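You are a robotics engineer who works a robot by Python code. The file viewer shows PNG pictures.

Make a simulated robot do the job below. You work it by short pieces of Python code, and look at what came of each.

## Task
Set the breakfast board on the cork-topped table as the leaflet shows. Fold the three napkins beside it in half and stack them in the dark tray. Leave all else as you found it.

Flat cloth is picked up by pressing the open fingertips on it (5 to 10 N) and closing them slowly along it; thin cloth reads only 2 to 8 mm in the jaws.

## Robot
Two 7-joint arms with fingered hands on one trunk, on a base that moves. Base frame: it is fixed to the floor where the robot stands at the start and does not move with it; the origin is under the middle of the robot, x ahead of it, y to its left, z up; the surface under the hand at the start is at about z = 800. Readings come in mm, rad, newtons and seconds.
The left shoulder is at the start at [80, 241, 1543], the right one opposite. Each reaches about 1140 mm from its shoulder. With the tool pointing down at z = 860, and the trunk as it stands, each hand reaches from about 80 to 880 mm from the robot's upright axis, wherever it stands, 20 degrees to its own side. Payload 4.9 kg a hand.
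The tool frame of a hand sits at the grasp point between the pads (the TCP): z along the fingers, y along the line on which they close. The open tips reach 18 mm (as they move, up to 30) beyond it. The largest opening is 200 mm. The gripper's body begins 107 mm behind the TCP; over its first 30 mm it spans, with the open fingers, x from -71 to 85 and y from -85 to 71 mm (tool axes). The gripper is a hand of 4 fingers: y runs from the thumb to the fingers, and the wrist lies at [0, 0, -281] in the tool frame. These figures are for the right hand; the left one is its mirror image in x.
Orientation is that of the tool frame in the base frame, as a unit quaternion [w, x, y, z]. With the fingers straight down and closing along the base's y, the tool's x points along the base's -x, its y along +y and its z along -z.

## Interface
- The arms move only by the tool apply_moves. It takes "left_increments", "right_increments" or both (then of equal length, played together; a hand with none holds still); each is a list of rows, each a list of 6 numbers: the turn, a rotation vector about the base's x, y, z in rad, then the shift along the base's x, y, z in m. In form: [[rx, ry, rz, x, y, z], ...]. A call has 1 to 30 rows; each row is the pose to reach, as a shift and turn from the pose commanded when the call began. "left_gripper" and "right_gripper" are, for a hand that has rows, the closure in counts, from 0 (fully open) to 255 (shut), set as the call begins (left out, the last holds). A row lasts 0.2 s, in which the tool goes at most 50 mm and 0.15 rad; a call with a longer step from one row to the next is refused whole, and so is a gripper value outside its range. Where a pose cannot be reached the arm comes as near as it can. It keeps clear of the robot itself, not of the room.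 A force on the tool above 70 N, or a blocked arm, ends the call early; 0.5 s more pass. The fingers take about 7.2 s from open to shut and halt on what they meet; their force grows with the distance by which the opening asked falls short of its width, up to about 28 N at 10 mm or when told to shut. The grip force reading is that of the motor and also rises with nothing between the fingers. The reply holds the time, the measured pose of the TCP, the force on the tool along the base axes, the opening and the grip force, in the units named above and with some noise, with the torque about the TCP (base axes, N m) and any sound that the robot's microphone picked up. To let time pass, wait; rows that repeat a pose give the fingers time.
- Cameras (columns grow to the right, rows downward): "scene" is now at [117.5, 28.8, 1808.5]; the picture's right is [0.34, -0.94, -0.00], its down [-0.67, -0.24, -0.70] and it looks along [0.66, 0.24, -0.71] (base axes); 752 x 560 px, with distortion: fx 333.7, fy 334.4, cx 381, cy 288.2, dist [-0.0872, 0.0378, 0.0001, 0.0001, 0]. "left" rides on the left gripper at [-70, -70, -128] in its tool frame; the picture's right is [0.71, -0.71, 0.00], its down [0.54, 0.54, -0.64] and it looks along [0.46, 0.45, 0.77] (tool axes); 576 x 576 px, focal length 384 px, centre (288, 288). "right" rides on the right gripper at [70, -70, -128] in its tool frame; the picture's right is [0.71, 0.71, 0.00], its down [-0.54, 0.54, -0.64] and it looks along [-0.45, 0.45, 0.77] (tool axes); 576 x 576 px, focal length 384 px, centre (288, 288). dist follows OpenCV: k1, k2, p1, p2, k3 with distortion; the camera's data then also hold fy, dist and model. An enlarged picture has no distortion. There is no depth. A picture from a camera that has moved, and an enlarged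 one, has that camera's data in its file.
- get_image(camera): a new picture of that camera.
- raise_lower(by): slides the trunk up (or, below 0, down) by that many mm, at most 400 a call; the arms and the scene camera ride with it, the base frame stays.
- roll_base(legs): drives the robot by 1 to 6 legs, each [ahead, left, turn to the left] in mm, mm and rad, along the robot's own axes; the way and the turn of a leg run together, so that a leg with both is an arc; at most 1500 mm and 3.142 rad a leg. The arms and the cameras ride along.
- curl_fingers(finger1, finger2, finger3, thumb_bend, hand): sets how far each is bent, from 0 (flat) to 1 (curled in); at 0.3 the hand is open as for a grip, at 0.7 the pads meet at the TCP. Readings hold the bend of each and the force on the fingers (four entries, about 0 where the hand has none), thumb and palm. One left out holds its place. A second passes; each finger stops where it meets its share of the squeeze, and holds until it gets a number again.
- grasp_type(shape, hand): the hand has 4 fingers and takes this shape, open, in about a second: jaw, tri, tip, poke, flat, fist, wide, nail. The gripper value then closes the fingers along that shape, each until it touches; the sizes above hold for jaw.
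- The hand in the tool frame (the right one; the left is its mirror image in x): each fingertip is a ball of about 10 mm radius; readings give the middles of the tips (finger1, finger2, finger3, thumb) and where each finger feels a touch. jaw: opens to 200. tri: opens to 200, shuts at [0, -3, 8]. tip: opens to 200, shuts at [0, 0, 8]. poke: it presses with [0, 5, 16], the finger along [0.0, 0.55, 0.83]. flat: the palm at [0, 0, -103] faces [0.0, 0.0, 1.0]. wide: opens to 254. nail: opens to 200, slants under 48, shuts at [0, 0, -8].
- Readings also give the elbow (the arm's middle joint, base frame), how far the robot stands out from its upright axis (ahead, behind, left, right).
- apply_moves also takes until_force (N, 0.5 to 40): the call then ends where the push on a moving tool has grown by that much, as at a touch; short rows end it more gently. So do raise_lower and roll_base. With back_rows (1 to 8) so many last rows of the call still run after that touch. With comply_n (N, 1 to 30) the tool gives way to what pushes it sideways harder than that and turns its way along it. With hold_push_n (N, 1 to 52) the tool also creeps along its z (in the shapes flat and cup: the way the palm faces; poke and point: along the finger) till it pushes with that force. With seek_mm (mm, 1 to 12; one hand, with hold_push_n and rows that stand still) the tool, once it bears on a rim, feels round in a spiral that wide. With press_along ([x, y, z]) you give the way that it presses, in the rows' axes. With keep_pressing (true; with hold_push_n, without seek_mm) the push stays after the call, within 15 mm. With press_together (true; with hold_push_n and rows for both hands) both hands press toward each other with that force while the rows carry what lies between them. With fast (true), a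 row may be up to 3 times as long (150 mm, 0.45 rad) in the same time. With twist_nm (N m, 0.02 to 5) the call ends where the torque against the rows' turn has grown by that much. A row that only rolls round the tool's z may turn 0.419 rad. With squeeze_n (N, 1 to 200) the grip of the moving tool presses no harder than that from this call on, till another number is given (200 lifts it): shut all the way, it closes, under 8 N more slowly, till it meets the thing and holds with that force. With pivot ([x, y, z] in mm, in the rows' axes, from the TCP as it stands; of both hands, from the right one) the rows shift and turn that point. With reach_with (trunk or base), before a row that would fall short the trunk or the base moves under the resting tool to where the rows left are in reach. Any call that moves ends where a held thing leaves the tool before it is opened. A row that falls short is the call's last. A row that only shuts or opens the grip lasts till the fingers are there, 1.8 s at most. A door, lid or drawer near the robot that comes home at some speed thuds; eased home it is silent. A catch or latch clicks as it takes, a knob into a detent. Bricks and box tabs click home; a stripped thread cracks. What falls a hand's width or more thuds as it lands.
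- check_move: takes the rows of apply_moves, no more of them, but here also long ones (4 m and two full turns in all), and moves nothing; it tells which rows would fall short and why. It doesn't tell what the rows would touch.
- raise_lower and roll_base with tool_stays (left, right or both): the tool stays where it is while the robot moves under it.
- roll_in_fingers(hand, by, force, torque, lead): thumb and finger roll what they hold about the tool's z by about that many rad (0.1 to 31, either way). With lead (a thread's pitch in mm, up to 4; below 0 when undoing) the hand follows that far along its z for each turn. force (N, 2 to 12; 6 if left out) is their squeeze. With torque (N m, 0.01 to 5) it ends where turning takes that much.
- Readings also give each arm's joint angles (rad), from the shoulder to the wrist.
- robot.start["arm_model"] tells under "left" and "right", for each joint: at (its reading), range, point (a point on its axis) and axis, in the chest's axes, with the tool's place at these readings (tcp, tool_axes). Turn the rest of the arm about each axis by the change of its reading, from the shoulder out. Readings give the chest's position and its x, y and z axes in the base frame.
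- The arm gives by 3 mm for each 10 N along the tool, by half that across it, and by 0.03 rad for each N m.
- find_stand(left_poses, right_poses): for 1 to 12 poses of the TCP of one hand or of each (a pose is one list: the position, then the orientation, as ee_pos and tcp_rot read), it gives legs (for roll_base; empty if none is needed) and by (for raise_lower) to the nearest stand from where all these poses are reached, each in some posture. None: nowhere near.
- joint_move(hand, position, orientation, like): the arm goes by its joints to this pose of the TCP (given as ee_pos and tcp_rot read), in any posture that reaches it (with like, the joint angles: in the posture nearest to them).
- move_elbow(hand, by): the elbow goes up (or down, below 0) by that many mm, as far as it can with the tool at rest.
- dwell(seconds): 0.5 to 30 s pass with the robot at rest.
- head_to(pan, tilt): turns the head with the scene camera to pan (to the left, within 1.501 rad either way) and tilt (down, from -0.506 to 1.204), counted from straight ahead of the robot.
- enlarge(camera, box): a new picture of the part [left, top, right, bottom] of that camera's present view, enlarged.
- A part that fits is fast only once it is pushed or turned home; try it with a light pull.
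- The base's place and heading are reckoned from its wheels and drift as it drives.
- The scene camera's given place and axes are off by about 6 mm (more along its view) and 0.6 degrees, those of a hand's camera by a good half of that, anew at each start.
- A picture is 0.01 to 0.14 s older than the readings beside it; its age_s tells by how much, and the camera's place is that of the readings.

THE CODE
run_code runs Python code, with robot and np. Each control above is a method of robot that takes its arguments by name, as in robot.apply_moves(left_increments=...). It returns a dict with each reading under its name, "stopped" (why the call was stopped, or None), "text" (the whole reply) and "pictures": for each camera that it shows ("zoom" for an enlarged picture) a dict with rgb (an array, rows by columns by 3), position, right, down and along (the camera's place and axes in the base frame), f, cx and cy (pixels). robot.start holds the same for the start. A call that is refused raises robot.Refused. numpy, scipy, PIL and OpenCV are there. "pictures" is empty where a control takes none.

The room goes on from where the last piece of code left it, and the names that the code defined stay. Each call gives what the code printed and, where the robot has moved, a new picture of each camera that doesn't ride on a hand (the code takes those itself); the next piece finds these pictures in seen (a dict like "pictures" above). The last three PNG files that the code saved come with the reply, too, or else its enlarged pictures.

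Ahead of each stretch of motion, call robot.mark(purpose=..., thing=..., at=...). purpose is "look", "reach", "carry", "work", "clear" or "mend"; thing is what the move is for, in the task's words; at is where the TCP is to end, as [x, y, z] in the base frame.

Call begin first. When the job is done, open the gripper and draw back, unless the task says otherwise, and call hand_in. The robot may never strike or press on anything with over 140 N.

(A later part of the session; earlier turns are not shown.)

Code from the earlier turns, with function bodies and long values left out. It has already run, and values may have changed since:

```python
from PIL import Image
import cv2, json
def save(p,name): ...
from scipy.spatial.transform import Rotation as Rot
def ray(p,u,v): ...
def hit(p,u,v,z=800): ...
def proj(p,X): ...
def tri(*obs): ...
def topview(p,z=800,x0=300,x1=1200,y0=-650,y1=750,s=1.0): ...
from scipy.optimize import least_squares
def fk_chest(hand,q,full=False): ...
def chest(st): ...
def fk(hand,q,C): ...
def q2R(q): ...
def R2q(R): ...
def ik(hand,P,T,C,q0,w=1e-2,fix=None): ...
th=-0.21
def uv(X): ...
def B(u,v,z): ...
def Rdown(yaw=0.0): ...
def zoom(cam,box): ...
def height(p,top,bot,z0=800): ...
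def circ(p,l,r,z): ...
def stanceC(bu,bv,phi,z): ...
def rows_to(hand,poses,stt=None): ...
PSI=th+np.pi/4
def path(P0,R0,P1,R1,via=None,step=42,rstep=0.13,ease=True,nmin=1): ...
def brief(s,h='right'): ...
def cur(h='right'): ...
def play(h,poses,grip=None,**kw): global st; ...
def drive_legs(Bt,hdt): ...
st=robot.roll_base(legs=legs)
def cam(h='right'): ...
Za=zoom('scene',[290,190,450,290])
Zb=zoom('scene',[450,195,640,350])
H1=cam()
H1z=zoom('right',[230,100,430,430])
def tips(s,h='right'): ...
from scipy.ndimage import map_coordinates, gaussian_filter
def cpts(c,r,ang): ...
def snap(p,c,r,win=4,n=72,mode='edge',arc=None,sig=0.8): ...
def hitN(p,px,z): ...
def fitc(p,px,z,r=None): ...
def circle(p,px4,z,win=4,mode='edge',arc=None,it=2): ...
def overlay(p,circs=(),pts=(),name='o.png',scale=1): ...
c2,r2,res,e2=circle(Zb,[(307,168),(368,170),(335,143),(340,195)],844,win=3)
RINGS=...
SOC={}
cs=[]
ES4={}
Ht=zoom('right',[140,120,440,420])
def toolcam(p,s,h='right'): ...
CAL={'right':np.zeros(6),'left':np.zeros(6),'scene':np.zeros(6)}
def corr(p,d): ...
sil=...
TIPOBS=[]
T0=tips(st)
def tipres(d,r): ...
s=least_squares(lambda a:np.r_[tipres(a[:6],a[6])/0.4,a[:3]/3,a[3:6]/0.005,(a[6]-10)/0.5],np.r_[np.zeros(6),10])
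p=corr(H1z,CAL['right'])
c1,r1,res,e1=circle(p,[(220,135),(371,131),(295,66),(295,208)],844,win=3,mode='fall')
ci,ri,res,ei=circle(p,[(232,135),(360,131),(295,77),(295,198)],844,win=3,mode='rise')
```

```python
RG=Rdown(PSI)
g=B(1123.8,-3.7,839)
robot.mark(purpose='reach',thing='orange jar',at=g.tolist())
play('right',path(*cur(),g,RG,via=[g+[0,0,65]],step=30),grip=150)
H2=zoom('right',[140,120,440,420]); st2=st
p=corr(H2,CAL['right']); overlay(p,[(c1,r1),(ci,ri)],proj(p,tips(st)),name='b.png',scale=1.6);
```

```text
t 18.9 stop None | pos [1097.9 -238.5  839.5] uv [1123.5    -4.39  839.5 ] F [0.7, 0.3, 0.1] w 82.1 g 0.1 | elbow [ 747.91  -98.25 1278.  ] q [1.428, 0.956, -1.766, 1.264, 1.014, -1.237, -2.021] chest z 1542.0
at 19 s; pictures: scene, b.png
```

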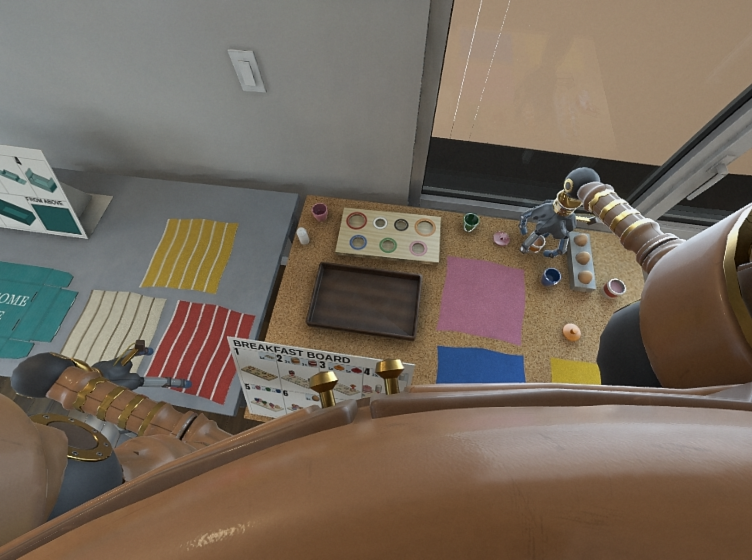

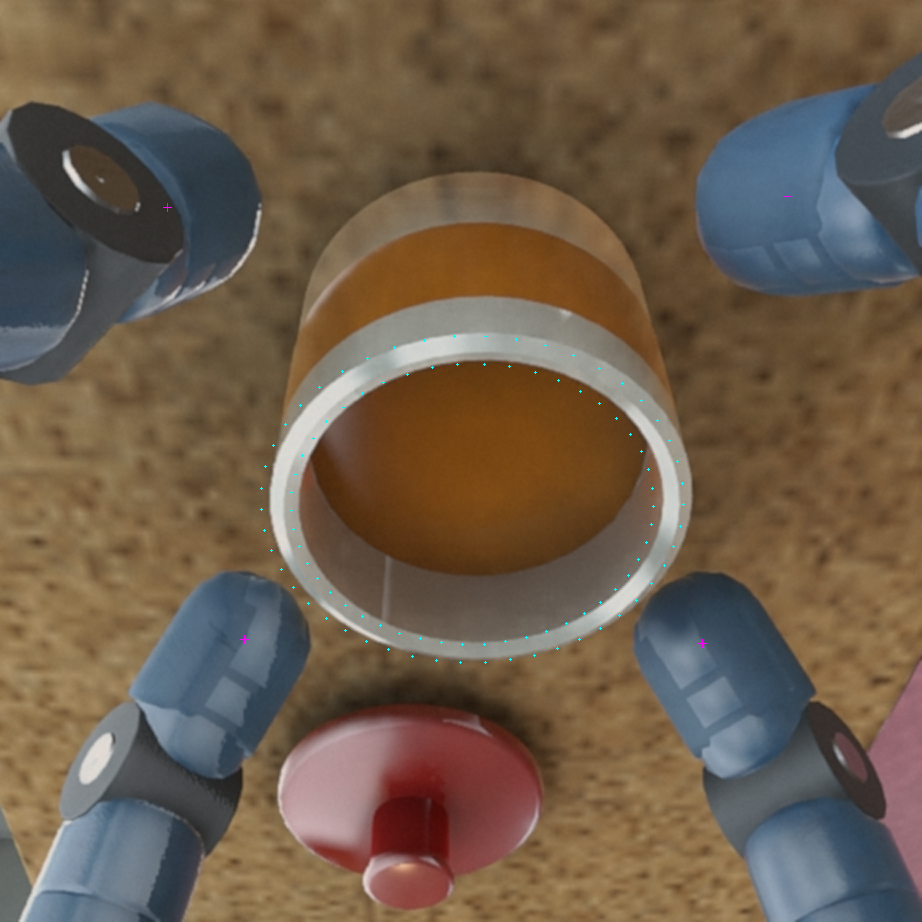

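```python
p=corr(H2,CAL['right'])
e2o=snap(p,c1,r1,win=8,mode='fall'); e2i=snap(p,ci,ri,win=8,mode='rise')
for z in (843,844,845,846): print(z,uv(fitc(p,e2o,z)[0]),fitc(p,e2o,z)[1:],uv(fitc(p,e2i,z)[0]),fitc(p,e2i,z)[1:])
print('bottom',[uv(hit(p,*((np.array(q)+.5)/1.6-.5),800)) for q in [(474,171)]])
cj=fitc(p,e2i,844)[0]
P,R=cur(); g=np.array([cj[0],cj[1],839])
play('right',[(g,RG)]*2,grip=255,squeeze_n=12)
print(st['right_fingertips'],st['right_finger forces'],st['right_bend']); print(st['text'][-600:])
```

```text
843 [1122.72   -3.44  843.  ] (np.float64(27.04067722626234), 0.11794419976643056) [1122.65   -3.4   843.  ] (np.float64(23.42239658971821), 0.06740657218723989)
844 [1122.74   -4.27  844.  ] (np.float64(26.81032593021808), 0.11724493445222528) [1122.67   -4.23  844.  ] (np.float64(23.22311862724077), 0.06685699980067561)
845 [1122.76   -5.1   845.  ] (np.float64(26.579974809856523), 0.11654525173486263) [1122.7    -5.06  845.  ] (np.float64(23.0238410524227), 0.06630772337411273)
846 [1122.79   -5.93  846.  ] (np.float64(26.34962457973607), 0.1158442774088595) [1122.72   -5.88  846.  ] (np.float64(22.824563872301702), 0.06575874833977302)
bottom [array([1123.2 ,  -31.21,  800.  ])]
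t 19.8 stop None | pos [1096.9 -238.   838.4] uv [1122.42   -4.11  838.4 ] F [0.3, 0.6, 0.6] w 61.4 g 0.0 | elbow [ 747.91  -98.25 1277.  ] q [1.428, 0.955, -1.772, 1.267, 1.004, -1.237, -2.012] chest z 1542.0
[[40.4, -0.7, 8.3], [0.5, 40.9, 7.8], [-39.2, 0.0, 7.9], [0.1, -40.2, 7.7]] [0.0, 0.0, 0.1, 0.0, 0.0, 0.1] [0.58, 0.58, 0.58, 0.58]
r forces: [0.0, 0.0, 0.1, 0.0, 0.0, 0.1]
right_fingertips: [[40.4, -0.7, 8.3], [0.5, 40.9, 7.8], [-39.2, 0.0, 7.9], [0.1, -40.2, 7.7]]
right_joint angles: [1.428, 0.955, -1.772, 1.267, 1.004, -1.237, -2.012]
right_elbow: [711.0, -252.0, 1277.0]
right joints allow a turn about the tool's z of: [5.585, -1.047]
trunk travel left (down, up): [-561.0, 279.0]
robot x, y, heading: [461.4, 314.5, 0.131]
stands out: [640.0, 300.0, 710.0, 750.0]
chest position: [466.4, 311.0, 1542.0]
chest axes: [[0.9913, 0.1317, -0.0023], [-0.1317, 0.9913, 0.0011], [0.0025, -0.0008, 1.0]]
head pan, tilt: [-0.202, 1.15]
at 20 s; pictures: scene
```

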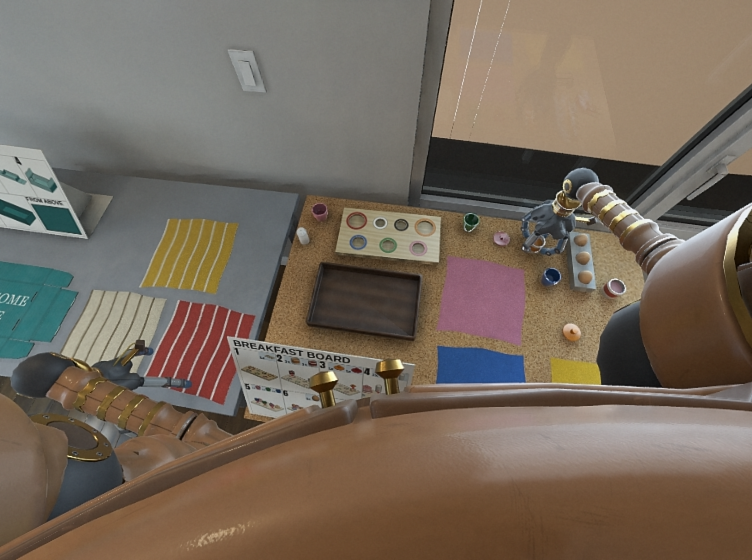

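```python
def grip(h,val,n=1,**kw):
    global st
    st=robot.apply_moves(**{h+'_increments':[[0]*6]*n,h+'_gripper':int(val)},**kw); brief(st,h)
    print(st[h+'_fingertips'],st[h+'_finger forces']); return st
grip('right',255,squeeze_n=12)
print([l for l in st['text'].split('\n') if 'touch' in l or 'sound' in l])
H3=zoom('right',[140,120,440,420]); st3=st
p=corr(H3,CAL['right']); overlay(p,[(cj,r1),(cj,ri)],proj(p,tips(st)),name='b.png',scale=1.6);
```

```text
t 20.8 stop None | pos [1097.1 -238.   837.9] uv [1122.61   -4.07  837.9 ] F [0.2, 0.5, 0.8] w 50.3 g 11.6 | elbow [ 747.91  -98.25 1277.  ] q [1.428, 0.955, -1.772, 1.267, 1.004, -1.237, -2.012] chest z 1542.0
[[34.1, -0.1, 7.5], [0.2, 33.2, 7.3], [-33.4, 0.1, 8.1], [-0.2, -34.3, 7.6]] [11.1, 10.6, 10.9, 0.0, 10.9, 0.1]
['right_touch: [[27.1, -0.5, 6.6], [-0.4, 26.6, 6.1], [-25.4, 0.0, 6.8], [0.1, -27.3, 6.8]]']
at 21 s; pictures: scene, b.png
```

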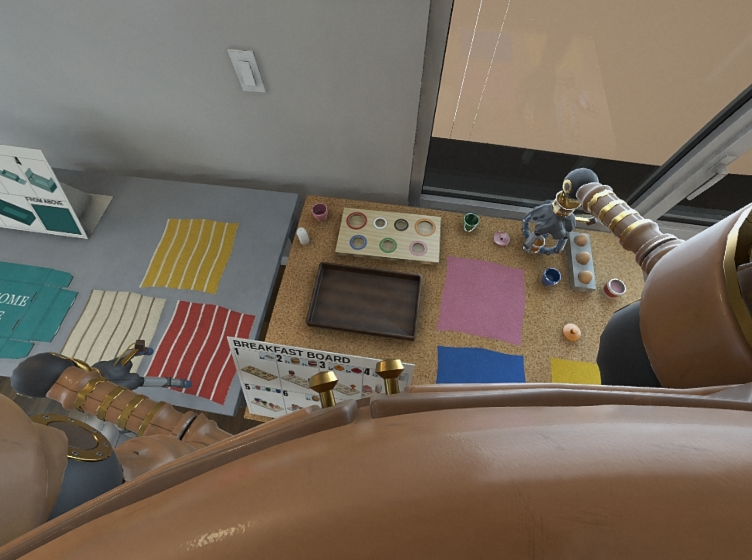

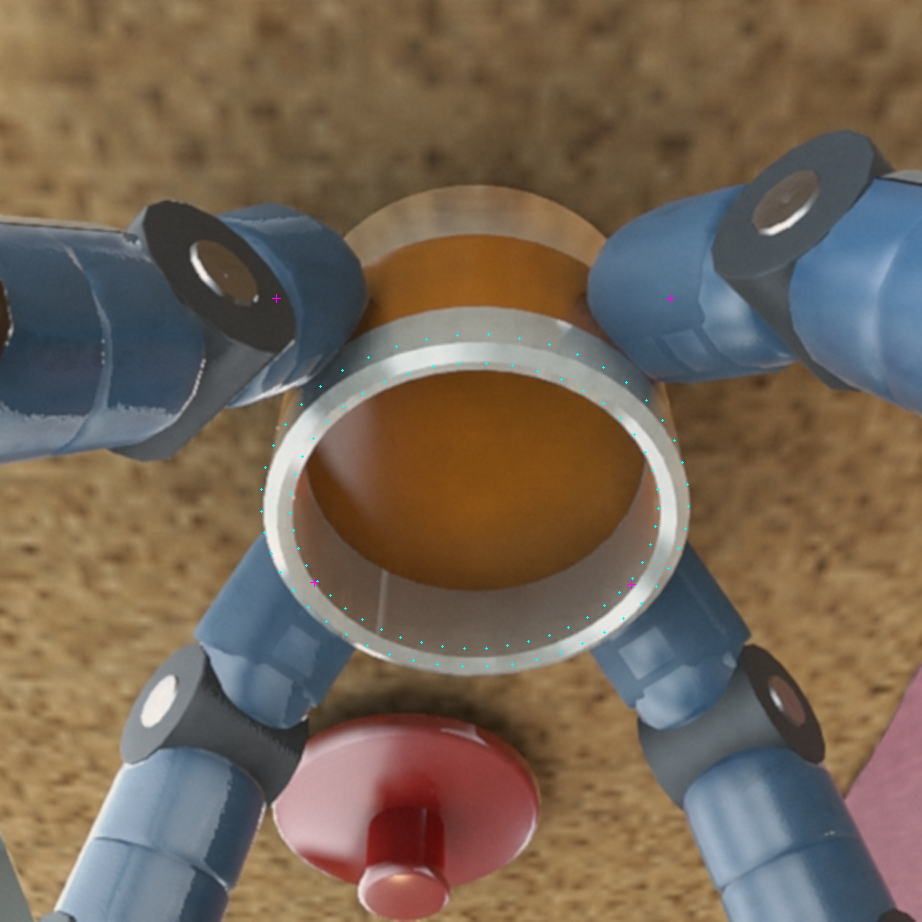

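```python
p=corr(H1,CAL['right']); print('from H1',uv(hit(p,305,446,819)))
tgt=B(1137,372,935)
robot.mark(purpose='carry',thing='orange jar',at=B(1137,372,846).tolist())
P,R=cur()
play('right',path(P,R,tgt,RG,via=[P+[0,0,95]]))
H4=cam(); H4z=zoom('right',[150,60,430,340]); st4=st
save(H4,'a.png'); p=corr(H4z,CAL['right']); overlay(p,[],proj(p,tips(st)),name='b.png',scale=1.6);
```

```text
from H1 [1134.81  368.48  819.  ]
t 24.6 stop None | pos [1189.4  126.9  935.5] uv [1136.82  372.05  935.5 ] F [0.3, 0.5, -0.8] w 49.2 g 11.5 | elbow [ 873.51   51.22 1279.  ] q [0.885, 0.942, -1.609, 1.475, 0.941, -1.477, -1.382] chest z 1543.3
at 25 s; pictures: scene, a.png, b.png
```

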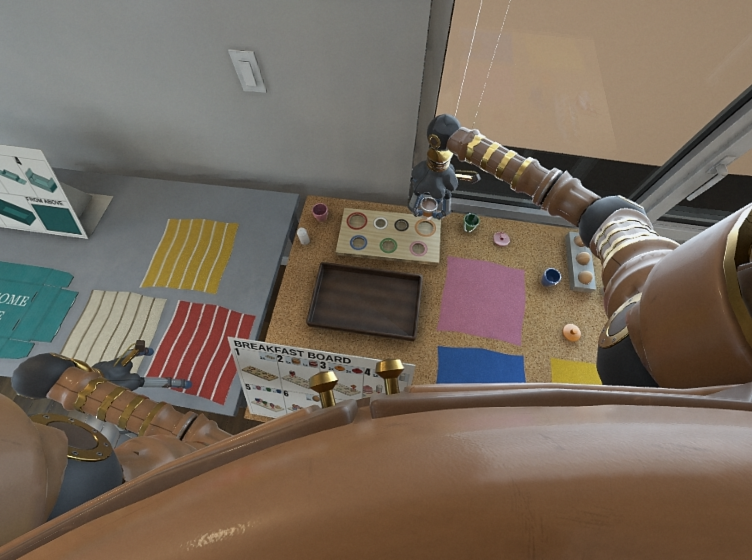

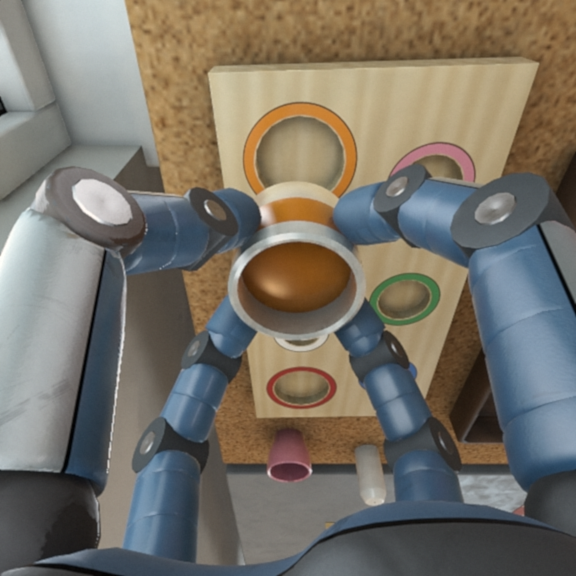

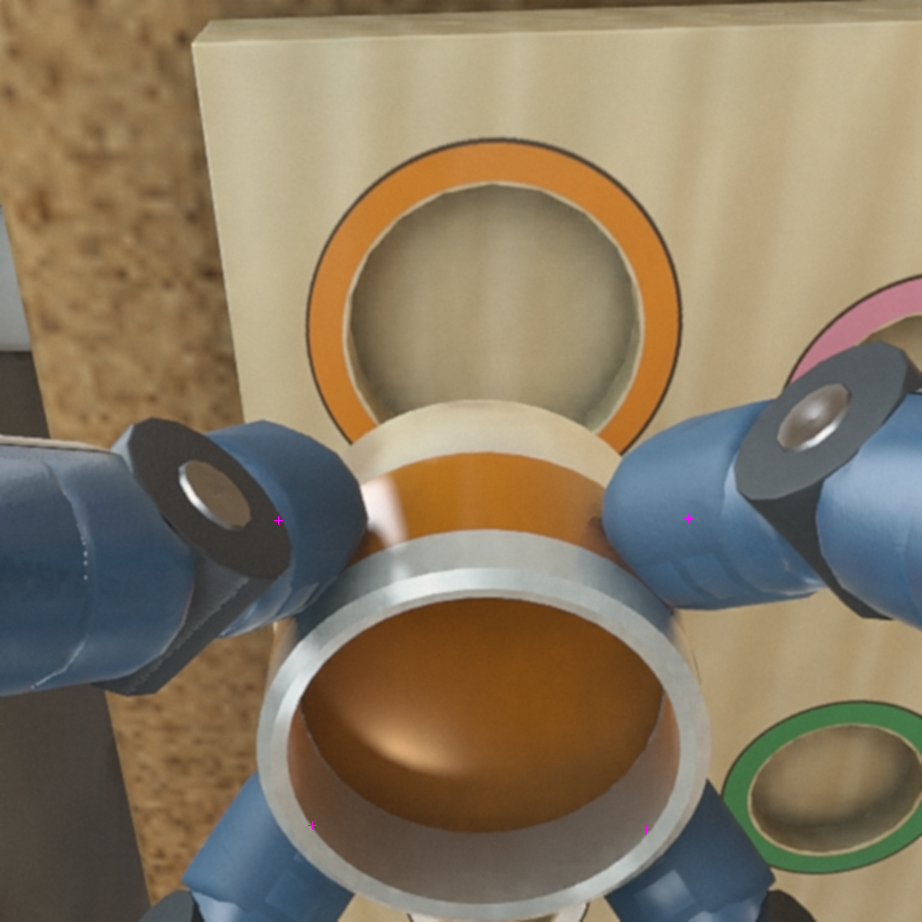

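```python
OBS=[]  # cam, picture key, picture, feature, pixels
FE={}   # name -> [x,y,z,r]
off=B(-16.5,8,0)
for n,(c,r) in SOC.items():
    FE['s_'+n]=np.r_[c+off,r]; OBS.append(('scene','S4',Za,'s_'+n,ES4[n]))
FE['jarO_i']=np.r_[cj,23.2]
OBS+= [('right','H1',H1z,'jarO_i',ei),('right','H2',H2,'jarO_i',e2i)]
def addobs(cn,key,pic,name,win=6,mode='dark',arc=None,tol=0.6,recenter=True):
    p=corr(pic,CAL[cn]); f=FE[name]; c,r=f[:3].copy(),f[3]
    for w in (win,max(2.5,win/2.5)):
        e=snap(p,c,r,w,mode=mode,arc=arc)
        c,r,res=fitc(p,e,f[2])
    X=hitN(p,e,f[2]); ok=abs(np.linalg.norm(X[:,:2]-c[:2],axis=1)-r)<tol
    print(name,uv(c),'r',round(r,2),'res',round(res,2),'n',ok.sum())
    OBS.append((cn,key,pic,name,e[ok])); return c,r
# camera is on the -v side: near arc of a ring is centred on azimuth th-90deg
near=th-np.pi/2
cs=[addobs('right','H4',H4z,'s_orange',win=10,arc=(near-2.1,near+2.1))]
Hg=zoom('right',[250,250,450,450])
cs.append(addobs('right','H4',Hg,'s_green',win=8)); cs.append(addobs('right','H4',Hg,'s_red',win=8))
overlay(corr(H4,CAL['right']),cs,name='a.png',scale=1.6); overlay(corr(Hg,CAL['right']),cs,name='b.png',scale=1.6);
```

```text
s_orange [1132.8   370.31  819.  ] r 35.59 res 0.04 n 72
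s_green [1044.95  485.96  819.  ] r 28.25 res 0.07 n 62
s_red [1127.13  607.11  819.  ] r 35.07 res 0.23 n 72
at 25 s; pictures: a.png, b.png
```

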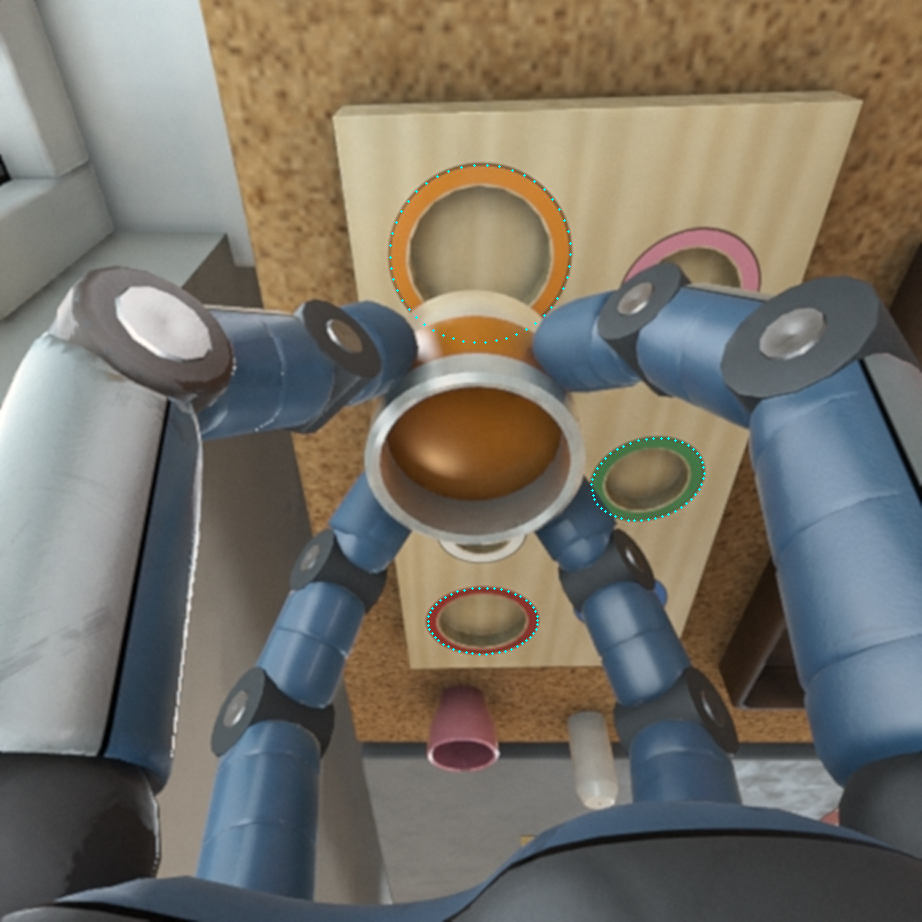

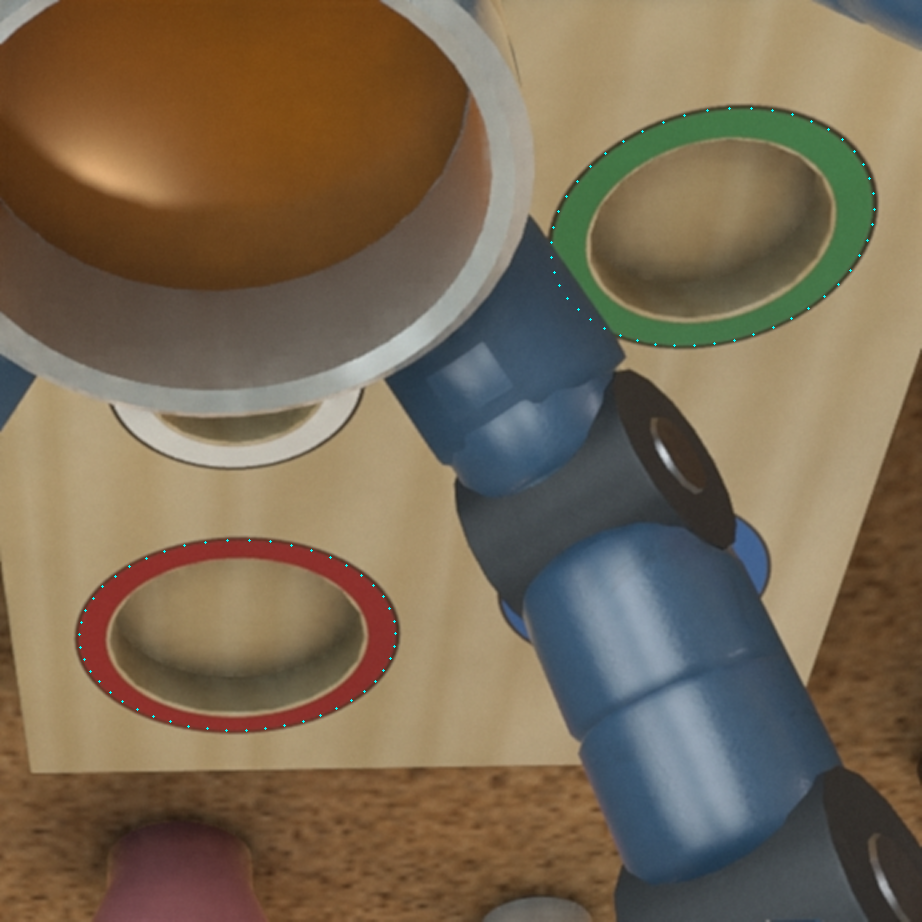

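```python
def bundle(zprior=None,verbose=True):
    names=list(FE); keys=sorted({o[1] for o in OBS}); 
    def unpack(a):
        cal={'right':a[:6],'scene':a[6:12]}; zb=a[12]; rt=a[13]; i=14; F={}
        for n in names:
            F[n]=a[i:i+4].copy(); i+=4
            if n.startswith('s_'): F[n][2]=zb
        K={k:a[i+6*j:i+6*j+6] for j,k in enumerate(keys)}
        return cal,F,K,rt
    def f(a):
        cal,F,K,rt=unpack(a); out=[]
        for cn,k,pic,n,e in OBS:
            p=corr(pic,cal[cn]+K[k]); e=e[::max(1,len(e)//16)]; X=hitN(p,e,F[n][2]); d=np.linalg.norm(F[n][:3]-p['position'])
            out.append((np.linalg.norm(X[:,:2]-F[n][:2],axis=1)-F[n][3])/(0.25 if cn=='scene' else 0.0006*d))
        out.append(tipres(cal['right'],rt)/1.2); out.append([(rt-10)/0.5])
        out+= [cal['right'][:3]/3,cal['right'][3:]/0.005,cal['scene'][:3]/7,cal['scene'][3:]/0.01]
        for k in keys: out+=[K[k][:3]/0.6,K[k][3:]/0.002]
        i=14
        for n in names:
            if n.startswith('s_'): out.append([a[i+2]-a[12]])
            i+=4
        for fn in EXTRA: out.append(fn(cal,F))
        return np.concatenate(out)
    a0=np.r_[CAL['right'],CAL['scene'],FE['s_red'][2],10.3,np.concatenate([FE[n] for n in names]),np.zeros(6*len(keys))]
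    s=least_squares(f,a0,x_scale='jac',max_nfev=25,loss='soft_l1')
    cal,F,K,rt=unpack(s.x); CAL.update(cal); FE.update(F)
    if verbose:
        for c in cal: print(c,cal[c][:3],np.degrees(cal[c][3:]))
        for n in names: print(n,uv(F[n][:3]),round(F[n][3],2))
        print('rt',rt,'cost',s.cost,{k:K[k][:3] for k in keys})
    return K
# held jar: rim centre lies on the tool axis as the fingertips tell
Hj=zoom('right',[200,160,400,360]); p=corr(Hj,CAL['right']); P,R=cur()
ej=snap(p,P+[0,0,6],23.2,win=14,mode='rise'); cjj,rjj,res=fitc(p,ej,P[2]+6); ej=snap(p,cjj,rjj,win=4,mode='rise'); cjj,rjj,res=fitc(p,ej,P[2]+6); print(uv(cjj)-uv(P),rjj,res)
FE['heldO']=np.r_[cjj,rjj]; OBS.append(('right','H4',Hj,'heldO',ej))
Pc=tips(st).mean(0); ft=np.array(st['right_fingertips']); Pc=P+R@np.array([(ft[0,0]+ft[2,0])/2,(ft[1,1]+ft[3,1])/2,0]); print('tip centre',uv(Pc)-uv(P))
EXTRA=[lambda cal,F,Pc=Pc:np.r_[(F['heldO'][:2]-Pc[:2])/0.5,(F['heldO'][3]-F['jarO_i'][3])/0.05]]
pb=corr(Zb,np.zeros(6)); eb=snap(pb,c2,23.4,win=3,mode='rise'); OBS.append(('scene','S4',Zb,'jarO_i',eb))
K=bundle(); print(uv(P))
```

```text
[-0.93  1.74  6.  ] 23.565680328286795 0.14554834713164588
tip centre [-0.71  0.07 -0.  ]
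right [-2.17 -1.83  6.82] [ 0.62 -0.2   0.24]
scene [-2.21  4.42  2.15] [-0.26 -0.11  0.03]
s_red [1128.45  605.17  819.73] 34.87
s_white [1130.42  523.02  819.73] 24.86
s_black [1132.03  450.92  819.73] 24.97
s_orange [1133.59  369.06  819.73] 35.42
s_blue [1043.74  585.08  819.73] 28.11
s_green [1046.09  484.78  819.73] 28.17
s_pink [1048.29  384.78  819.73] 28.48
jarO_i [1122.57   -3.85  843.31] 23.35
heldO [1136.92  372.17  942.68] 23.34
rt 10.53254181491452 cost 92.23216324000083 {'H1': array([ 0.36, -0.02, -0.33]), 'H2': array([-0.01, -0.01,  0.5 ]), 'H4': array([-0.77, -0.27, -0.08]), 'S4': array([-1.71,  0.58,  0.06])}
[1136.82  372.05  935.5 ]
at 25 s; pictures: 070_zoom.png
```

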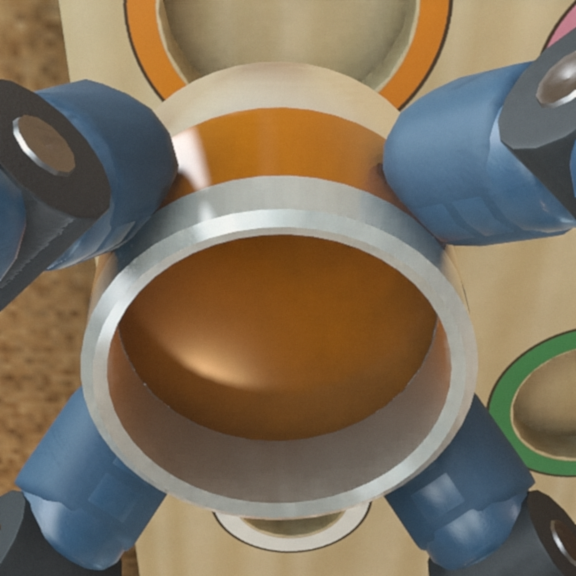

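```python
d=FE['s_orange'][:3]-FE['heldO'][:3]; P,R=cur(); t=np.r_[P[:2]+d[:2],863]
robot.mark(purpose='carry',thing='orange jar',at=[t[0],t[1],846])
play('right',path(P,R,t,RG,step=30))
H5=zoom('right',[170,110,430,370]); st5=st; p=corr(H5,CAL['right']); P,R=cur()
cs=[addobs('right','H5',H5,'s_orange',win=10,arc=(near-0.6,near+0.6))]; OBS.pop()
so=FE['s_orange']; e=snap(p,so[:3],so[3],win=10,mode='dark',arc=(near-0.7,near+0.7)); print(uv(fitc(p,e,so[2],so[3])[0]))
ej=snap(p,P+[0,0,7.2],23.35,win=8,mode='rise'); cjj,rjj,res=fitc(p,ej,P[2]+7.2); print(uv(cjj),rjj,res)
overlay(p,[(so[:3],so[3]),(cjj,rjj),(cjj-[0,0,44],26.8)],name='a.png',scale=1.6);
```

```text
t 26.0 stop None | pos [1185.3  124.3  862.6] uv [1133.35  368.66  862.6 ] F [-1.3, 0.0, -2.6] w 50.0 g 11.9 | elbow [ 861.87   72.25 1254.  ] q [0.848, 0.874, -1.634, 1.328, 0.894, -1.372, -1.44] chest z 1543.3
s_orange [1131.87  369.27  819.73] r 35.55 res 0.02 n 72
[1131.89  369.12  819.73]
[1132.08  369.39  869.8 ] 23.221724958898143 0.03633178488241562
at 26 s; pictures: scene, a.png
```

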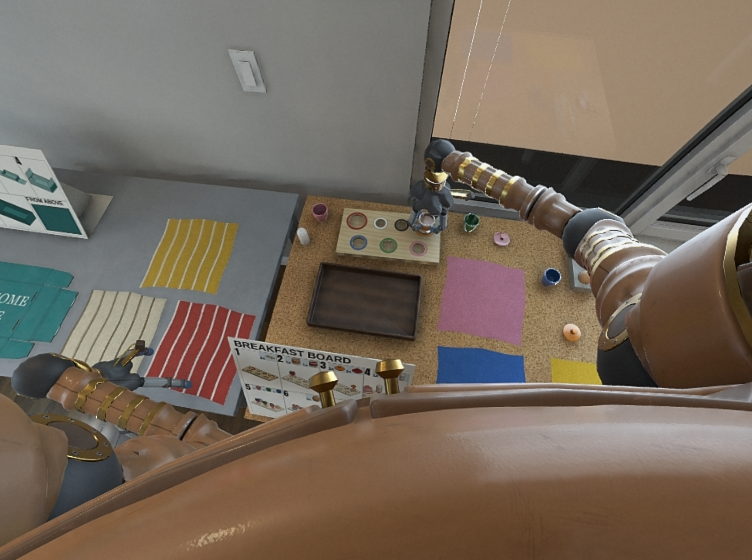

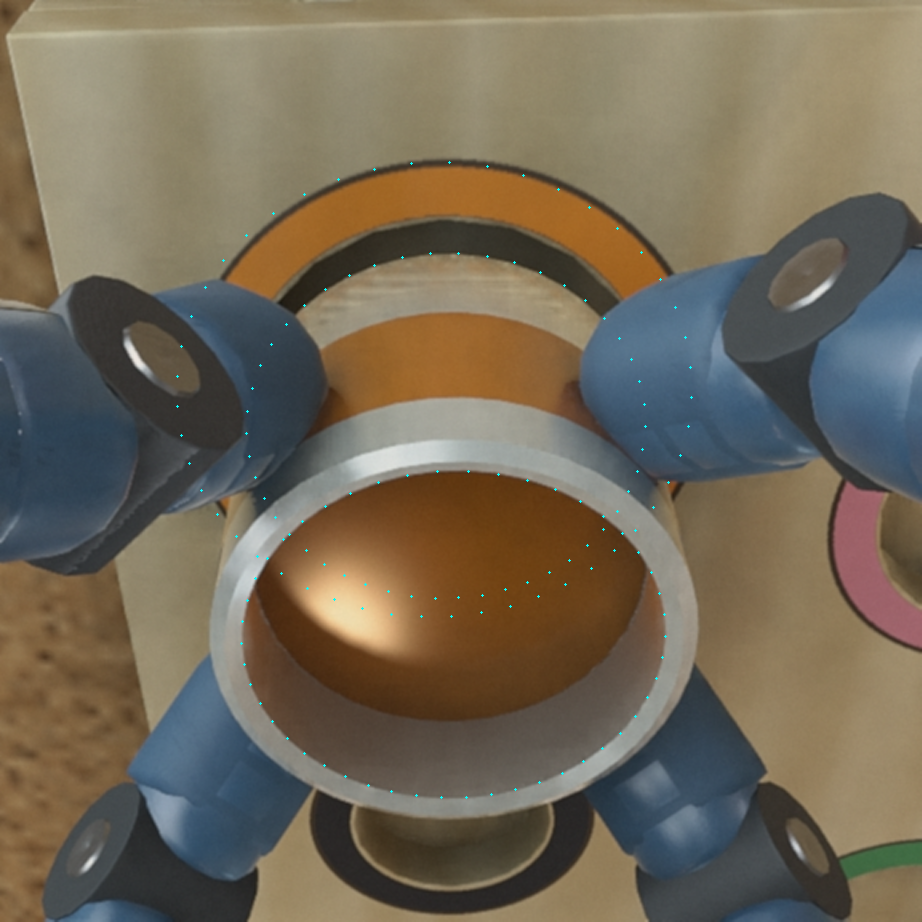

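```python
def rel(h,shifts,grip=None,**kw):
    global st
    a={h+'_increments':[[0,0,0]+[float(x)/1000 for x in s] for s in shifts]}
    if grip is not None: a[h+'_gripper']=int(grip)
    st=robot.apply_moves(**a,**kw); brief(st,h); return st
rel('right',[[0,0,-k] for k in (4,8,11,14,16,18,20,22,24)],until_force=6)
print(st['right_fingertips'],st['right_finger forces'])
H6=zoom('right',[170,110,430,370]); save(H6,'a.png')
```

```text
t 27.8 stop stopped in row 7 (right hand): the force on the tool changed by as much as was asked; the commanded pose now lies on the row's line, as far along as the tool got | pos [1185.4  125.   849.3] uv [1133.3   369.36  849.3 ] F [-1.5, -1.1, 0.8] w 50.0 g 12.6 | elbow [ 860.62   78.12 1250.  ] q [0.834, 0.86, -1.634, 1.293, 0.885, -1.351, -1.45] chest z 1543.2
[[33.9, 1.7, 8.6], [-0.2, 34.6, 7.7], [-33.1, 2.1, 8.6], [0.2, -32.1, 7.6]] [10.5, 12.1, 10.4, 0.0, 11.0, 0.0]
at 28 s; pictures: scene, a.png
```

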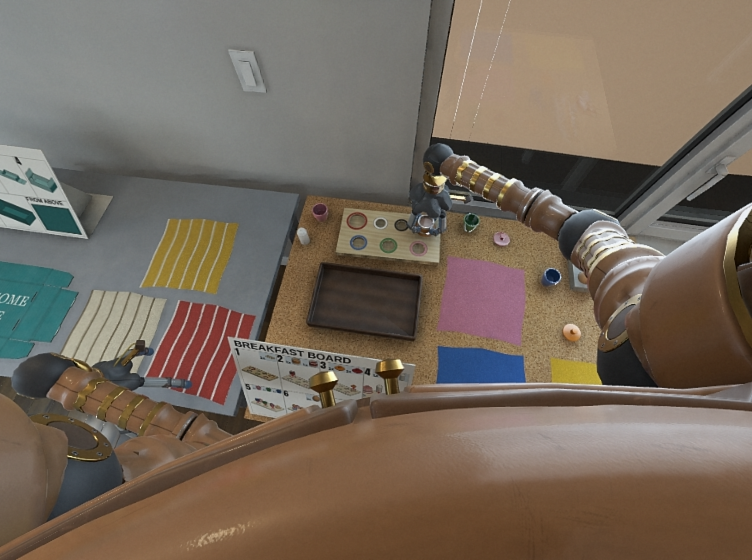

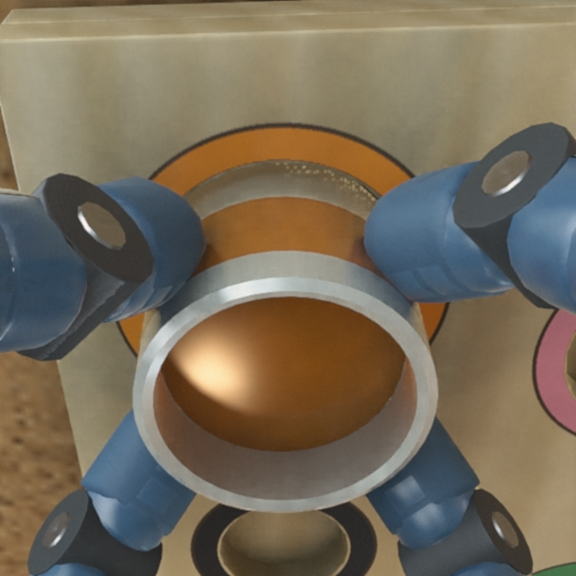

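```python
p=corr(Hg,CAL['right'])
f=lambda q:(np.array(q)+.5)/1.6-.5
zb=FE['s_red'][2]
print('red',height(p,f((236,676)),f((236,711)),zb) , [ (z,uv(hit(p,*f((236,676)),z))) for z in (812,810,808,806)], uv(hit(p,*f((236,711)),zb)), uv(hit(p,*f((238,560)),zb)))
Hd=zoom('right',[250,340,350,400]); save(Hd,'b.png')
p=corr(H6,CAL['right']); P,R=cur()
ej=snap(p,P+[0,0,7.2],23.35,win=10,mode='rise'); cjj,rjj,res=fitc(p,ej,P[2]+7.2); print(uv(cjj),rjj,res)
e=snap(p,so[:3],so[3],win=10,mode='dark',arc=(near-0.7,near+0.7)); cso=fitc(p,e,so[2],so[3])[0]; print(uv(cso))
overlay(p,[(cso,so[3]),(cso,26.8),(cjj,rjj),(cjj-[0,0,44],26.8)],name='a.png',scale=1.6);
save(zoom('scene',[395,200,455,250]),'c.png')
```

```text
red (np.float64(819.7349101218771), array([1127.05,  633.39,  819.73])) [(812, array([1126.93,  630.84,  812.  ])), (810, array([1126.83,  633.74,  810.  ])), (808, array([1126.74,  636.63,  808.  ])), (806, array([1126.64,  639.53,  806.  ]))] [1127.05  633.39  819.73] [1127.58  577.95  819.73]
[1131.81  370.63  856.5 ] 23.25239674135666 0.028432442425081916
[1131.76  369.33  819.73]
at 28 s; pictures: b.png, a.png, c.png
```

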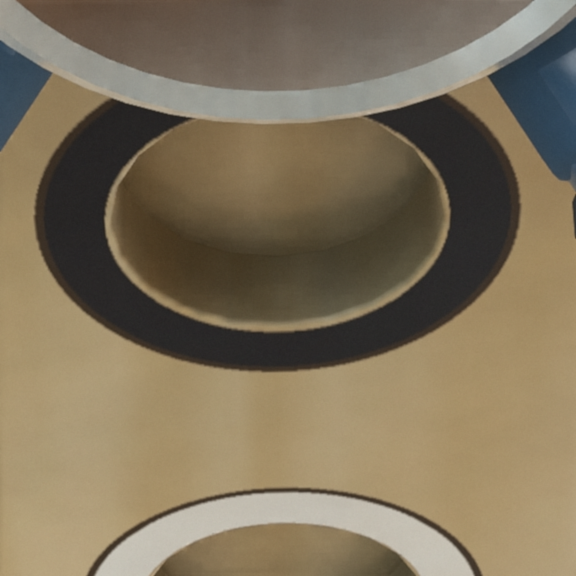

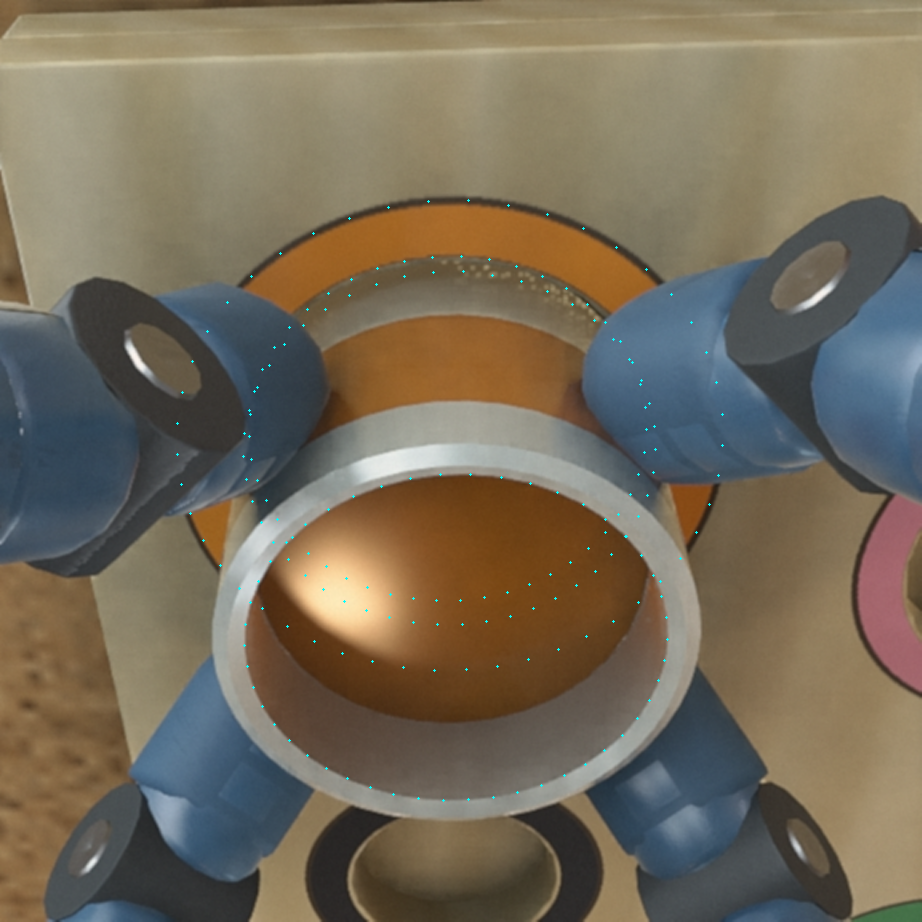

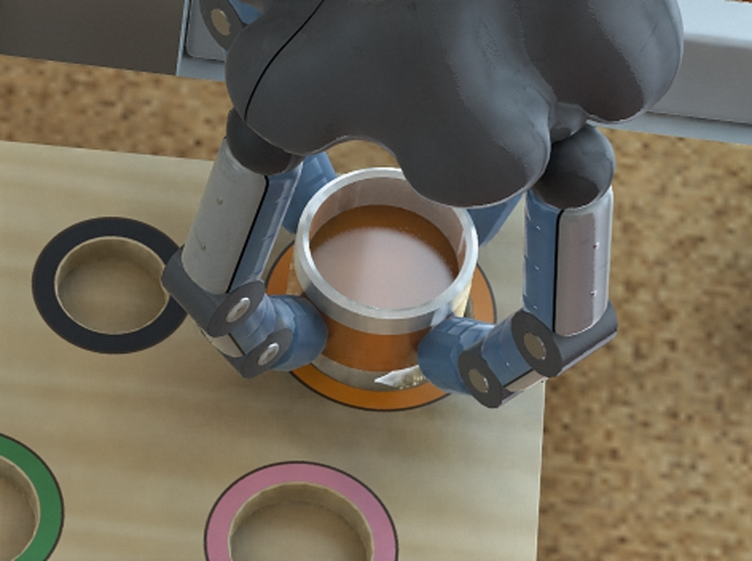

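```python
p=corr(Hd,CAL['right']); top=uv(hit(p,278,330,zb)); print(top,[ (z,uv(hit(p,278,254,z))[1]) for z in (812,810,808,806)])
p=corr(H2,CAL['right']); print('jar foot near edge',[(z,uv(hit(p,*f((474,171)),z))[1]) for z in (796,798,800,802)],'want',-4.0-26.8)
z0=cur()[0][2]
rel('right',[[0,0,-k] for k in (1,2,3,4,5,5)],until_force=6)
print(z0-cur()[0][2],st['right_fingertips'])
```

```text
[1129.7   469.62  819.73] [(812, np.float64(466.2132414348871)), (810, np.float64(468.61883958564397)), (808, np.float64(471.0244377364008)), (806, np.float64(473.4300358871576))]
jar foot near edge [(796, np.float64(-29.772721524673152)), (798, np.float64(-30.637994068085426)), (800, np.float64(-31.503266611497754)), (802, np.float64(-32.36853915491008))] want -30.8
t 29.3 stop stopped in row 5 (right hand): the force on the tool changed by as much as was asked; the commanded pose now lies on the row's line, as far along as the tool got | pos [1185.5  125.2  849.3] uv [1133.36  369.58  849.3 ] F [-1.2, -0.9, 0.7] w 50.0 g 12.1 | elbow [ 860.41   79.1  1250.  ] q [0.834, 0.86, -1.632, 1.293, 0.885, -1.351, -1.45] chest z 1543.2
0.0 [[33.9, 1.7, 8.6], [-0.2, 34.6, 7.7], [-33.1, 2.1, 8.6], [0.2, -32.1, 7.6]]
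at 29 s; pictures: scene
```

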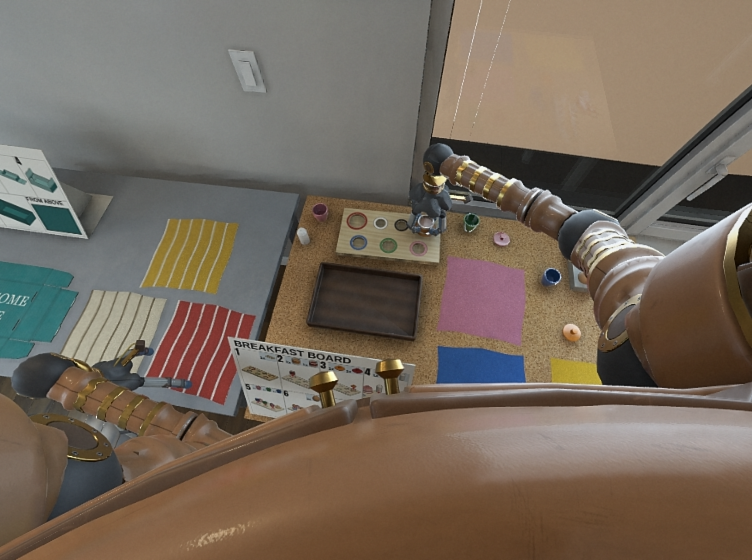

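```python
CS=CAL['scene']+K['S4']; pb=corr(Zb,CS); pa=corr(Za,CS)
cr,rr,res,e=circle(pb,[(607,331),(667,333),(635,305),(640,360)],843.3,win=3); print('red jar',uv(cr),rr)
print('lidO',uv(hit(pb,476,488,826)),'lidR',uv(hit(pb,215,153,826)),'blue',uv(hit(pb,395,293,846)),'green',uv(hit(pb,103,98,846)))
print('eggs',[uv(hit(pb,*q,838)) for q in [(501,167),(508,231),(516,299)]])
print('pink',uv(hit(pa,141,139,846)),'salt',uv(hit(pa,53,236,864)),uv(hit(pa,73,284,799)))
p=corr(H1,CAL['right']); print('H1 lid',uv(hit(p,309,295,826)),'green',uv(hit(p,270,392,846)))
robot.mark(purpose='clear',thing='orange jar',at=(cur()[0]+[0,0,70]).tolist())
grip('right',155)
hv=np.r_[cr[:2],905]
robot.mark(purpose='reach',thing='red jar',at=[cr[0],cr[1],839])
P,R=cur(); ps=path(P,R,hv,RG,via=[P+[0,0,110],np.r_[hv[:2],950]])
print(robot.check_move(right_increments=rows_to('right',ps))['text'])
play('right',ps,grip=150)
H7=zoom('right',[170,80,430,340]); p=corr(H7,CAL['right']); overlay(p,[(cr,23.35)],name='a.png',scale=1.4);
```

```text
red jar [ 989.04 -256.05  843.3 ] 25.017885034122607
lidO [ 830.32 -111.69  826.  ] lidR [1135.3   104.78  826.  ] blue [996.1  -46.07 846.  ] green [1169.29  217.73  846.  ]
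eggs [array([1148.51, -157.55,  838.  ]), array([1079.26, -156.89,  838.  ]), array([1009.45, -156.71,  838.  ])]
pink [1139.44  734.09  846.  ] salt [1037.74  771.3   864.  ] [1038.91  771.59  799.  ]
H1 lid [1136.27  105.38  826.  ] green [1172.98  213.36  846.  ]
t 30.7 stop None | pos [1185.5  125.3  849. ] uv [1133.34  369.68  849.  ] F [-1.0, -0.6, 0.0] w 78.1 g 0.0 | elbow [ 860.41   79.1  1250.  ] q [0.834, 0.86, -1.632, 1.293, 0.883, -1.349, -1.45] chest z 1543.3
[[48.7, -0.5, 8.8], [0.3, 49.1, 8.3], [-49.3, -0.3, 8.1], [0.5, -49.3, 7.5]] [0.1, 0.1, 0.1, 0.0, 0.0, 0.1]
every row is in reach
right fingertips at the last pose, as now bent (base frame): [[873.0, -484.0, 897.0], [888.0, -416.0, 897.0], [955.0, -431.0, 897.0], [941.0, -498.0, 897.0]]
t 35.6 stop None | pos [ 915.  -457.2  904.1] uv [ 990.21 -256.41  904.1 ] F [0.8, 1.4, 0.0] w 81.4 g 0.1 | elbow [ 610.28 -196.09 1348.  ] q [1.845, 1.141, -1.861, 1.318, 1.201, -1.206, -2.412] chest z 1544.3
at 36 s; pictures: scene, a.png
```

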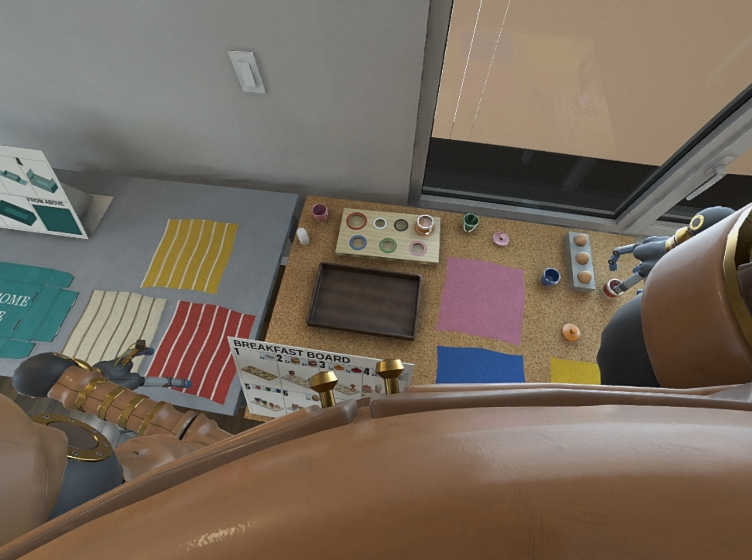

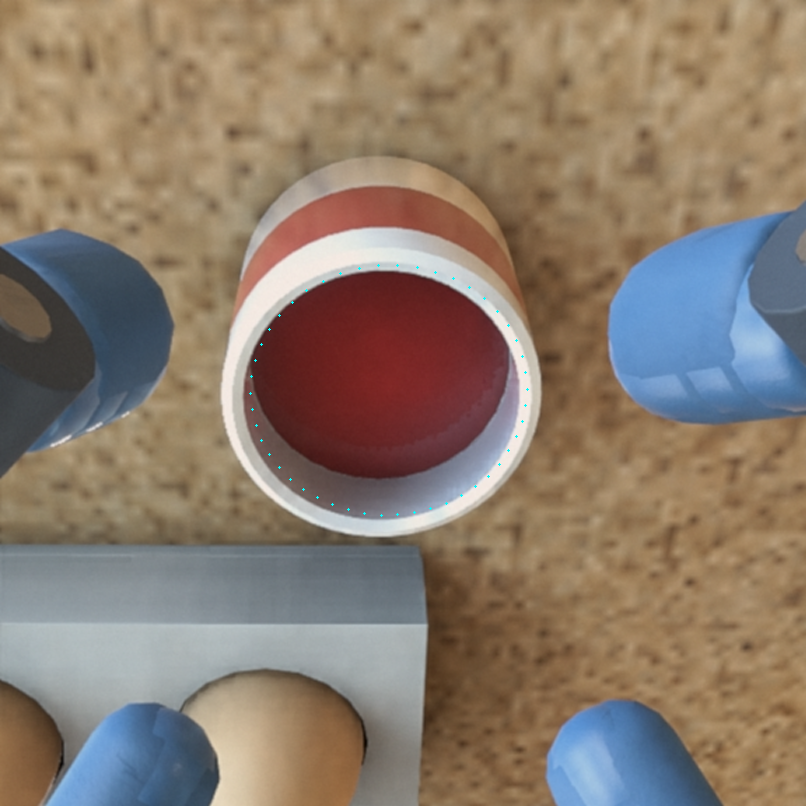

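```python
def intool(p,s,px,axis,val,h='right'):
    o,d=ray(p,*px); R=q2R(s[h+'_tcp_rot']); o=R.T@(o-np.array(s[h+'_ee_pos'])); d=R.T@d
    return o+d*(val-o[axis])/d[axis]
p=corr(H4,CAL['right'])
print('opening 50: distal',intool(p,st4,(394,352),0,11),'middle',intool(p,st4,(451,446),0,12),'| f1 distal',intool(p,st4,(397,186),1,-11),'middle',intool(p,st4,(495,208),1,-12))
s1=dict(st);s1['right_ee_pos']=[1122.8,-249,950.7]; s1['right_tcp_rot']=R2q(Rdown(PSI-0.009)); p=corr(H1,CAL['right'])
print('opening 90: f1 distal',intool(p,s1,(450,147),1,-11),'middle',intool(p,s1,(565,180),1,-12))
p=corr(H7,CAL['right']); e=snap(p,cr,23.35,win=8,mode='rise'); c,r,res=fitc(p,e,843.3); print(uv(c),r,res)
print('holder',uv(hit(p,*((np.array([428,624])+.5)/1.4-.5),827)),uv(hit(p,*((np.array([420,546])+.5)/1.4-.5),799)))
```

```text
opening 50: distal [ 11.    47.1  -16.03] middle [ 12.    70.15 -48.51] | f1 distal [ 54.11 -11.   -12.91] middle [ 69.74 -12.   -49.41]
opening 90: f1 distal [ 71.47 -11.   -14.1 ] middle [ 81.54 -12.   -53.7 ]
[ 990.33 -255.1   843.3 ] 23.398967847583723 0.030542220193636282
holder [ 979.78 -194.21  827.  ] [ 980.48 -194.93  799.  ]
at 36 s; pictures: none, as the robot has not moved
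```

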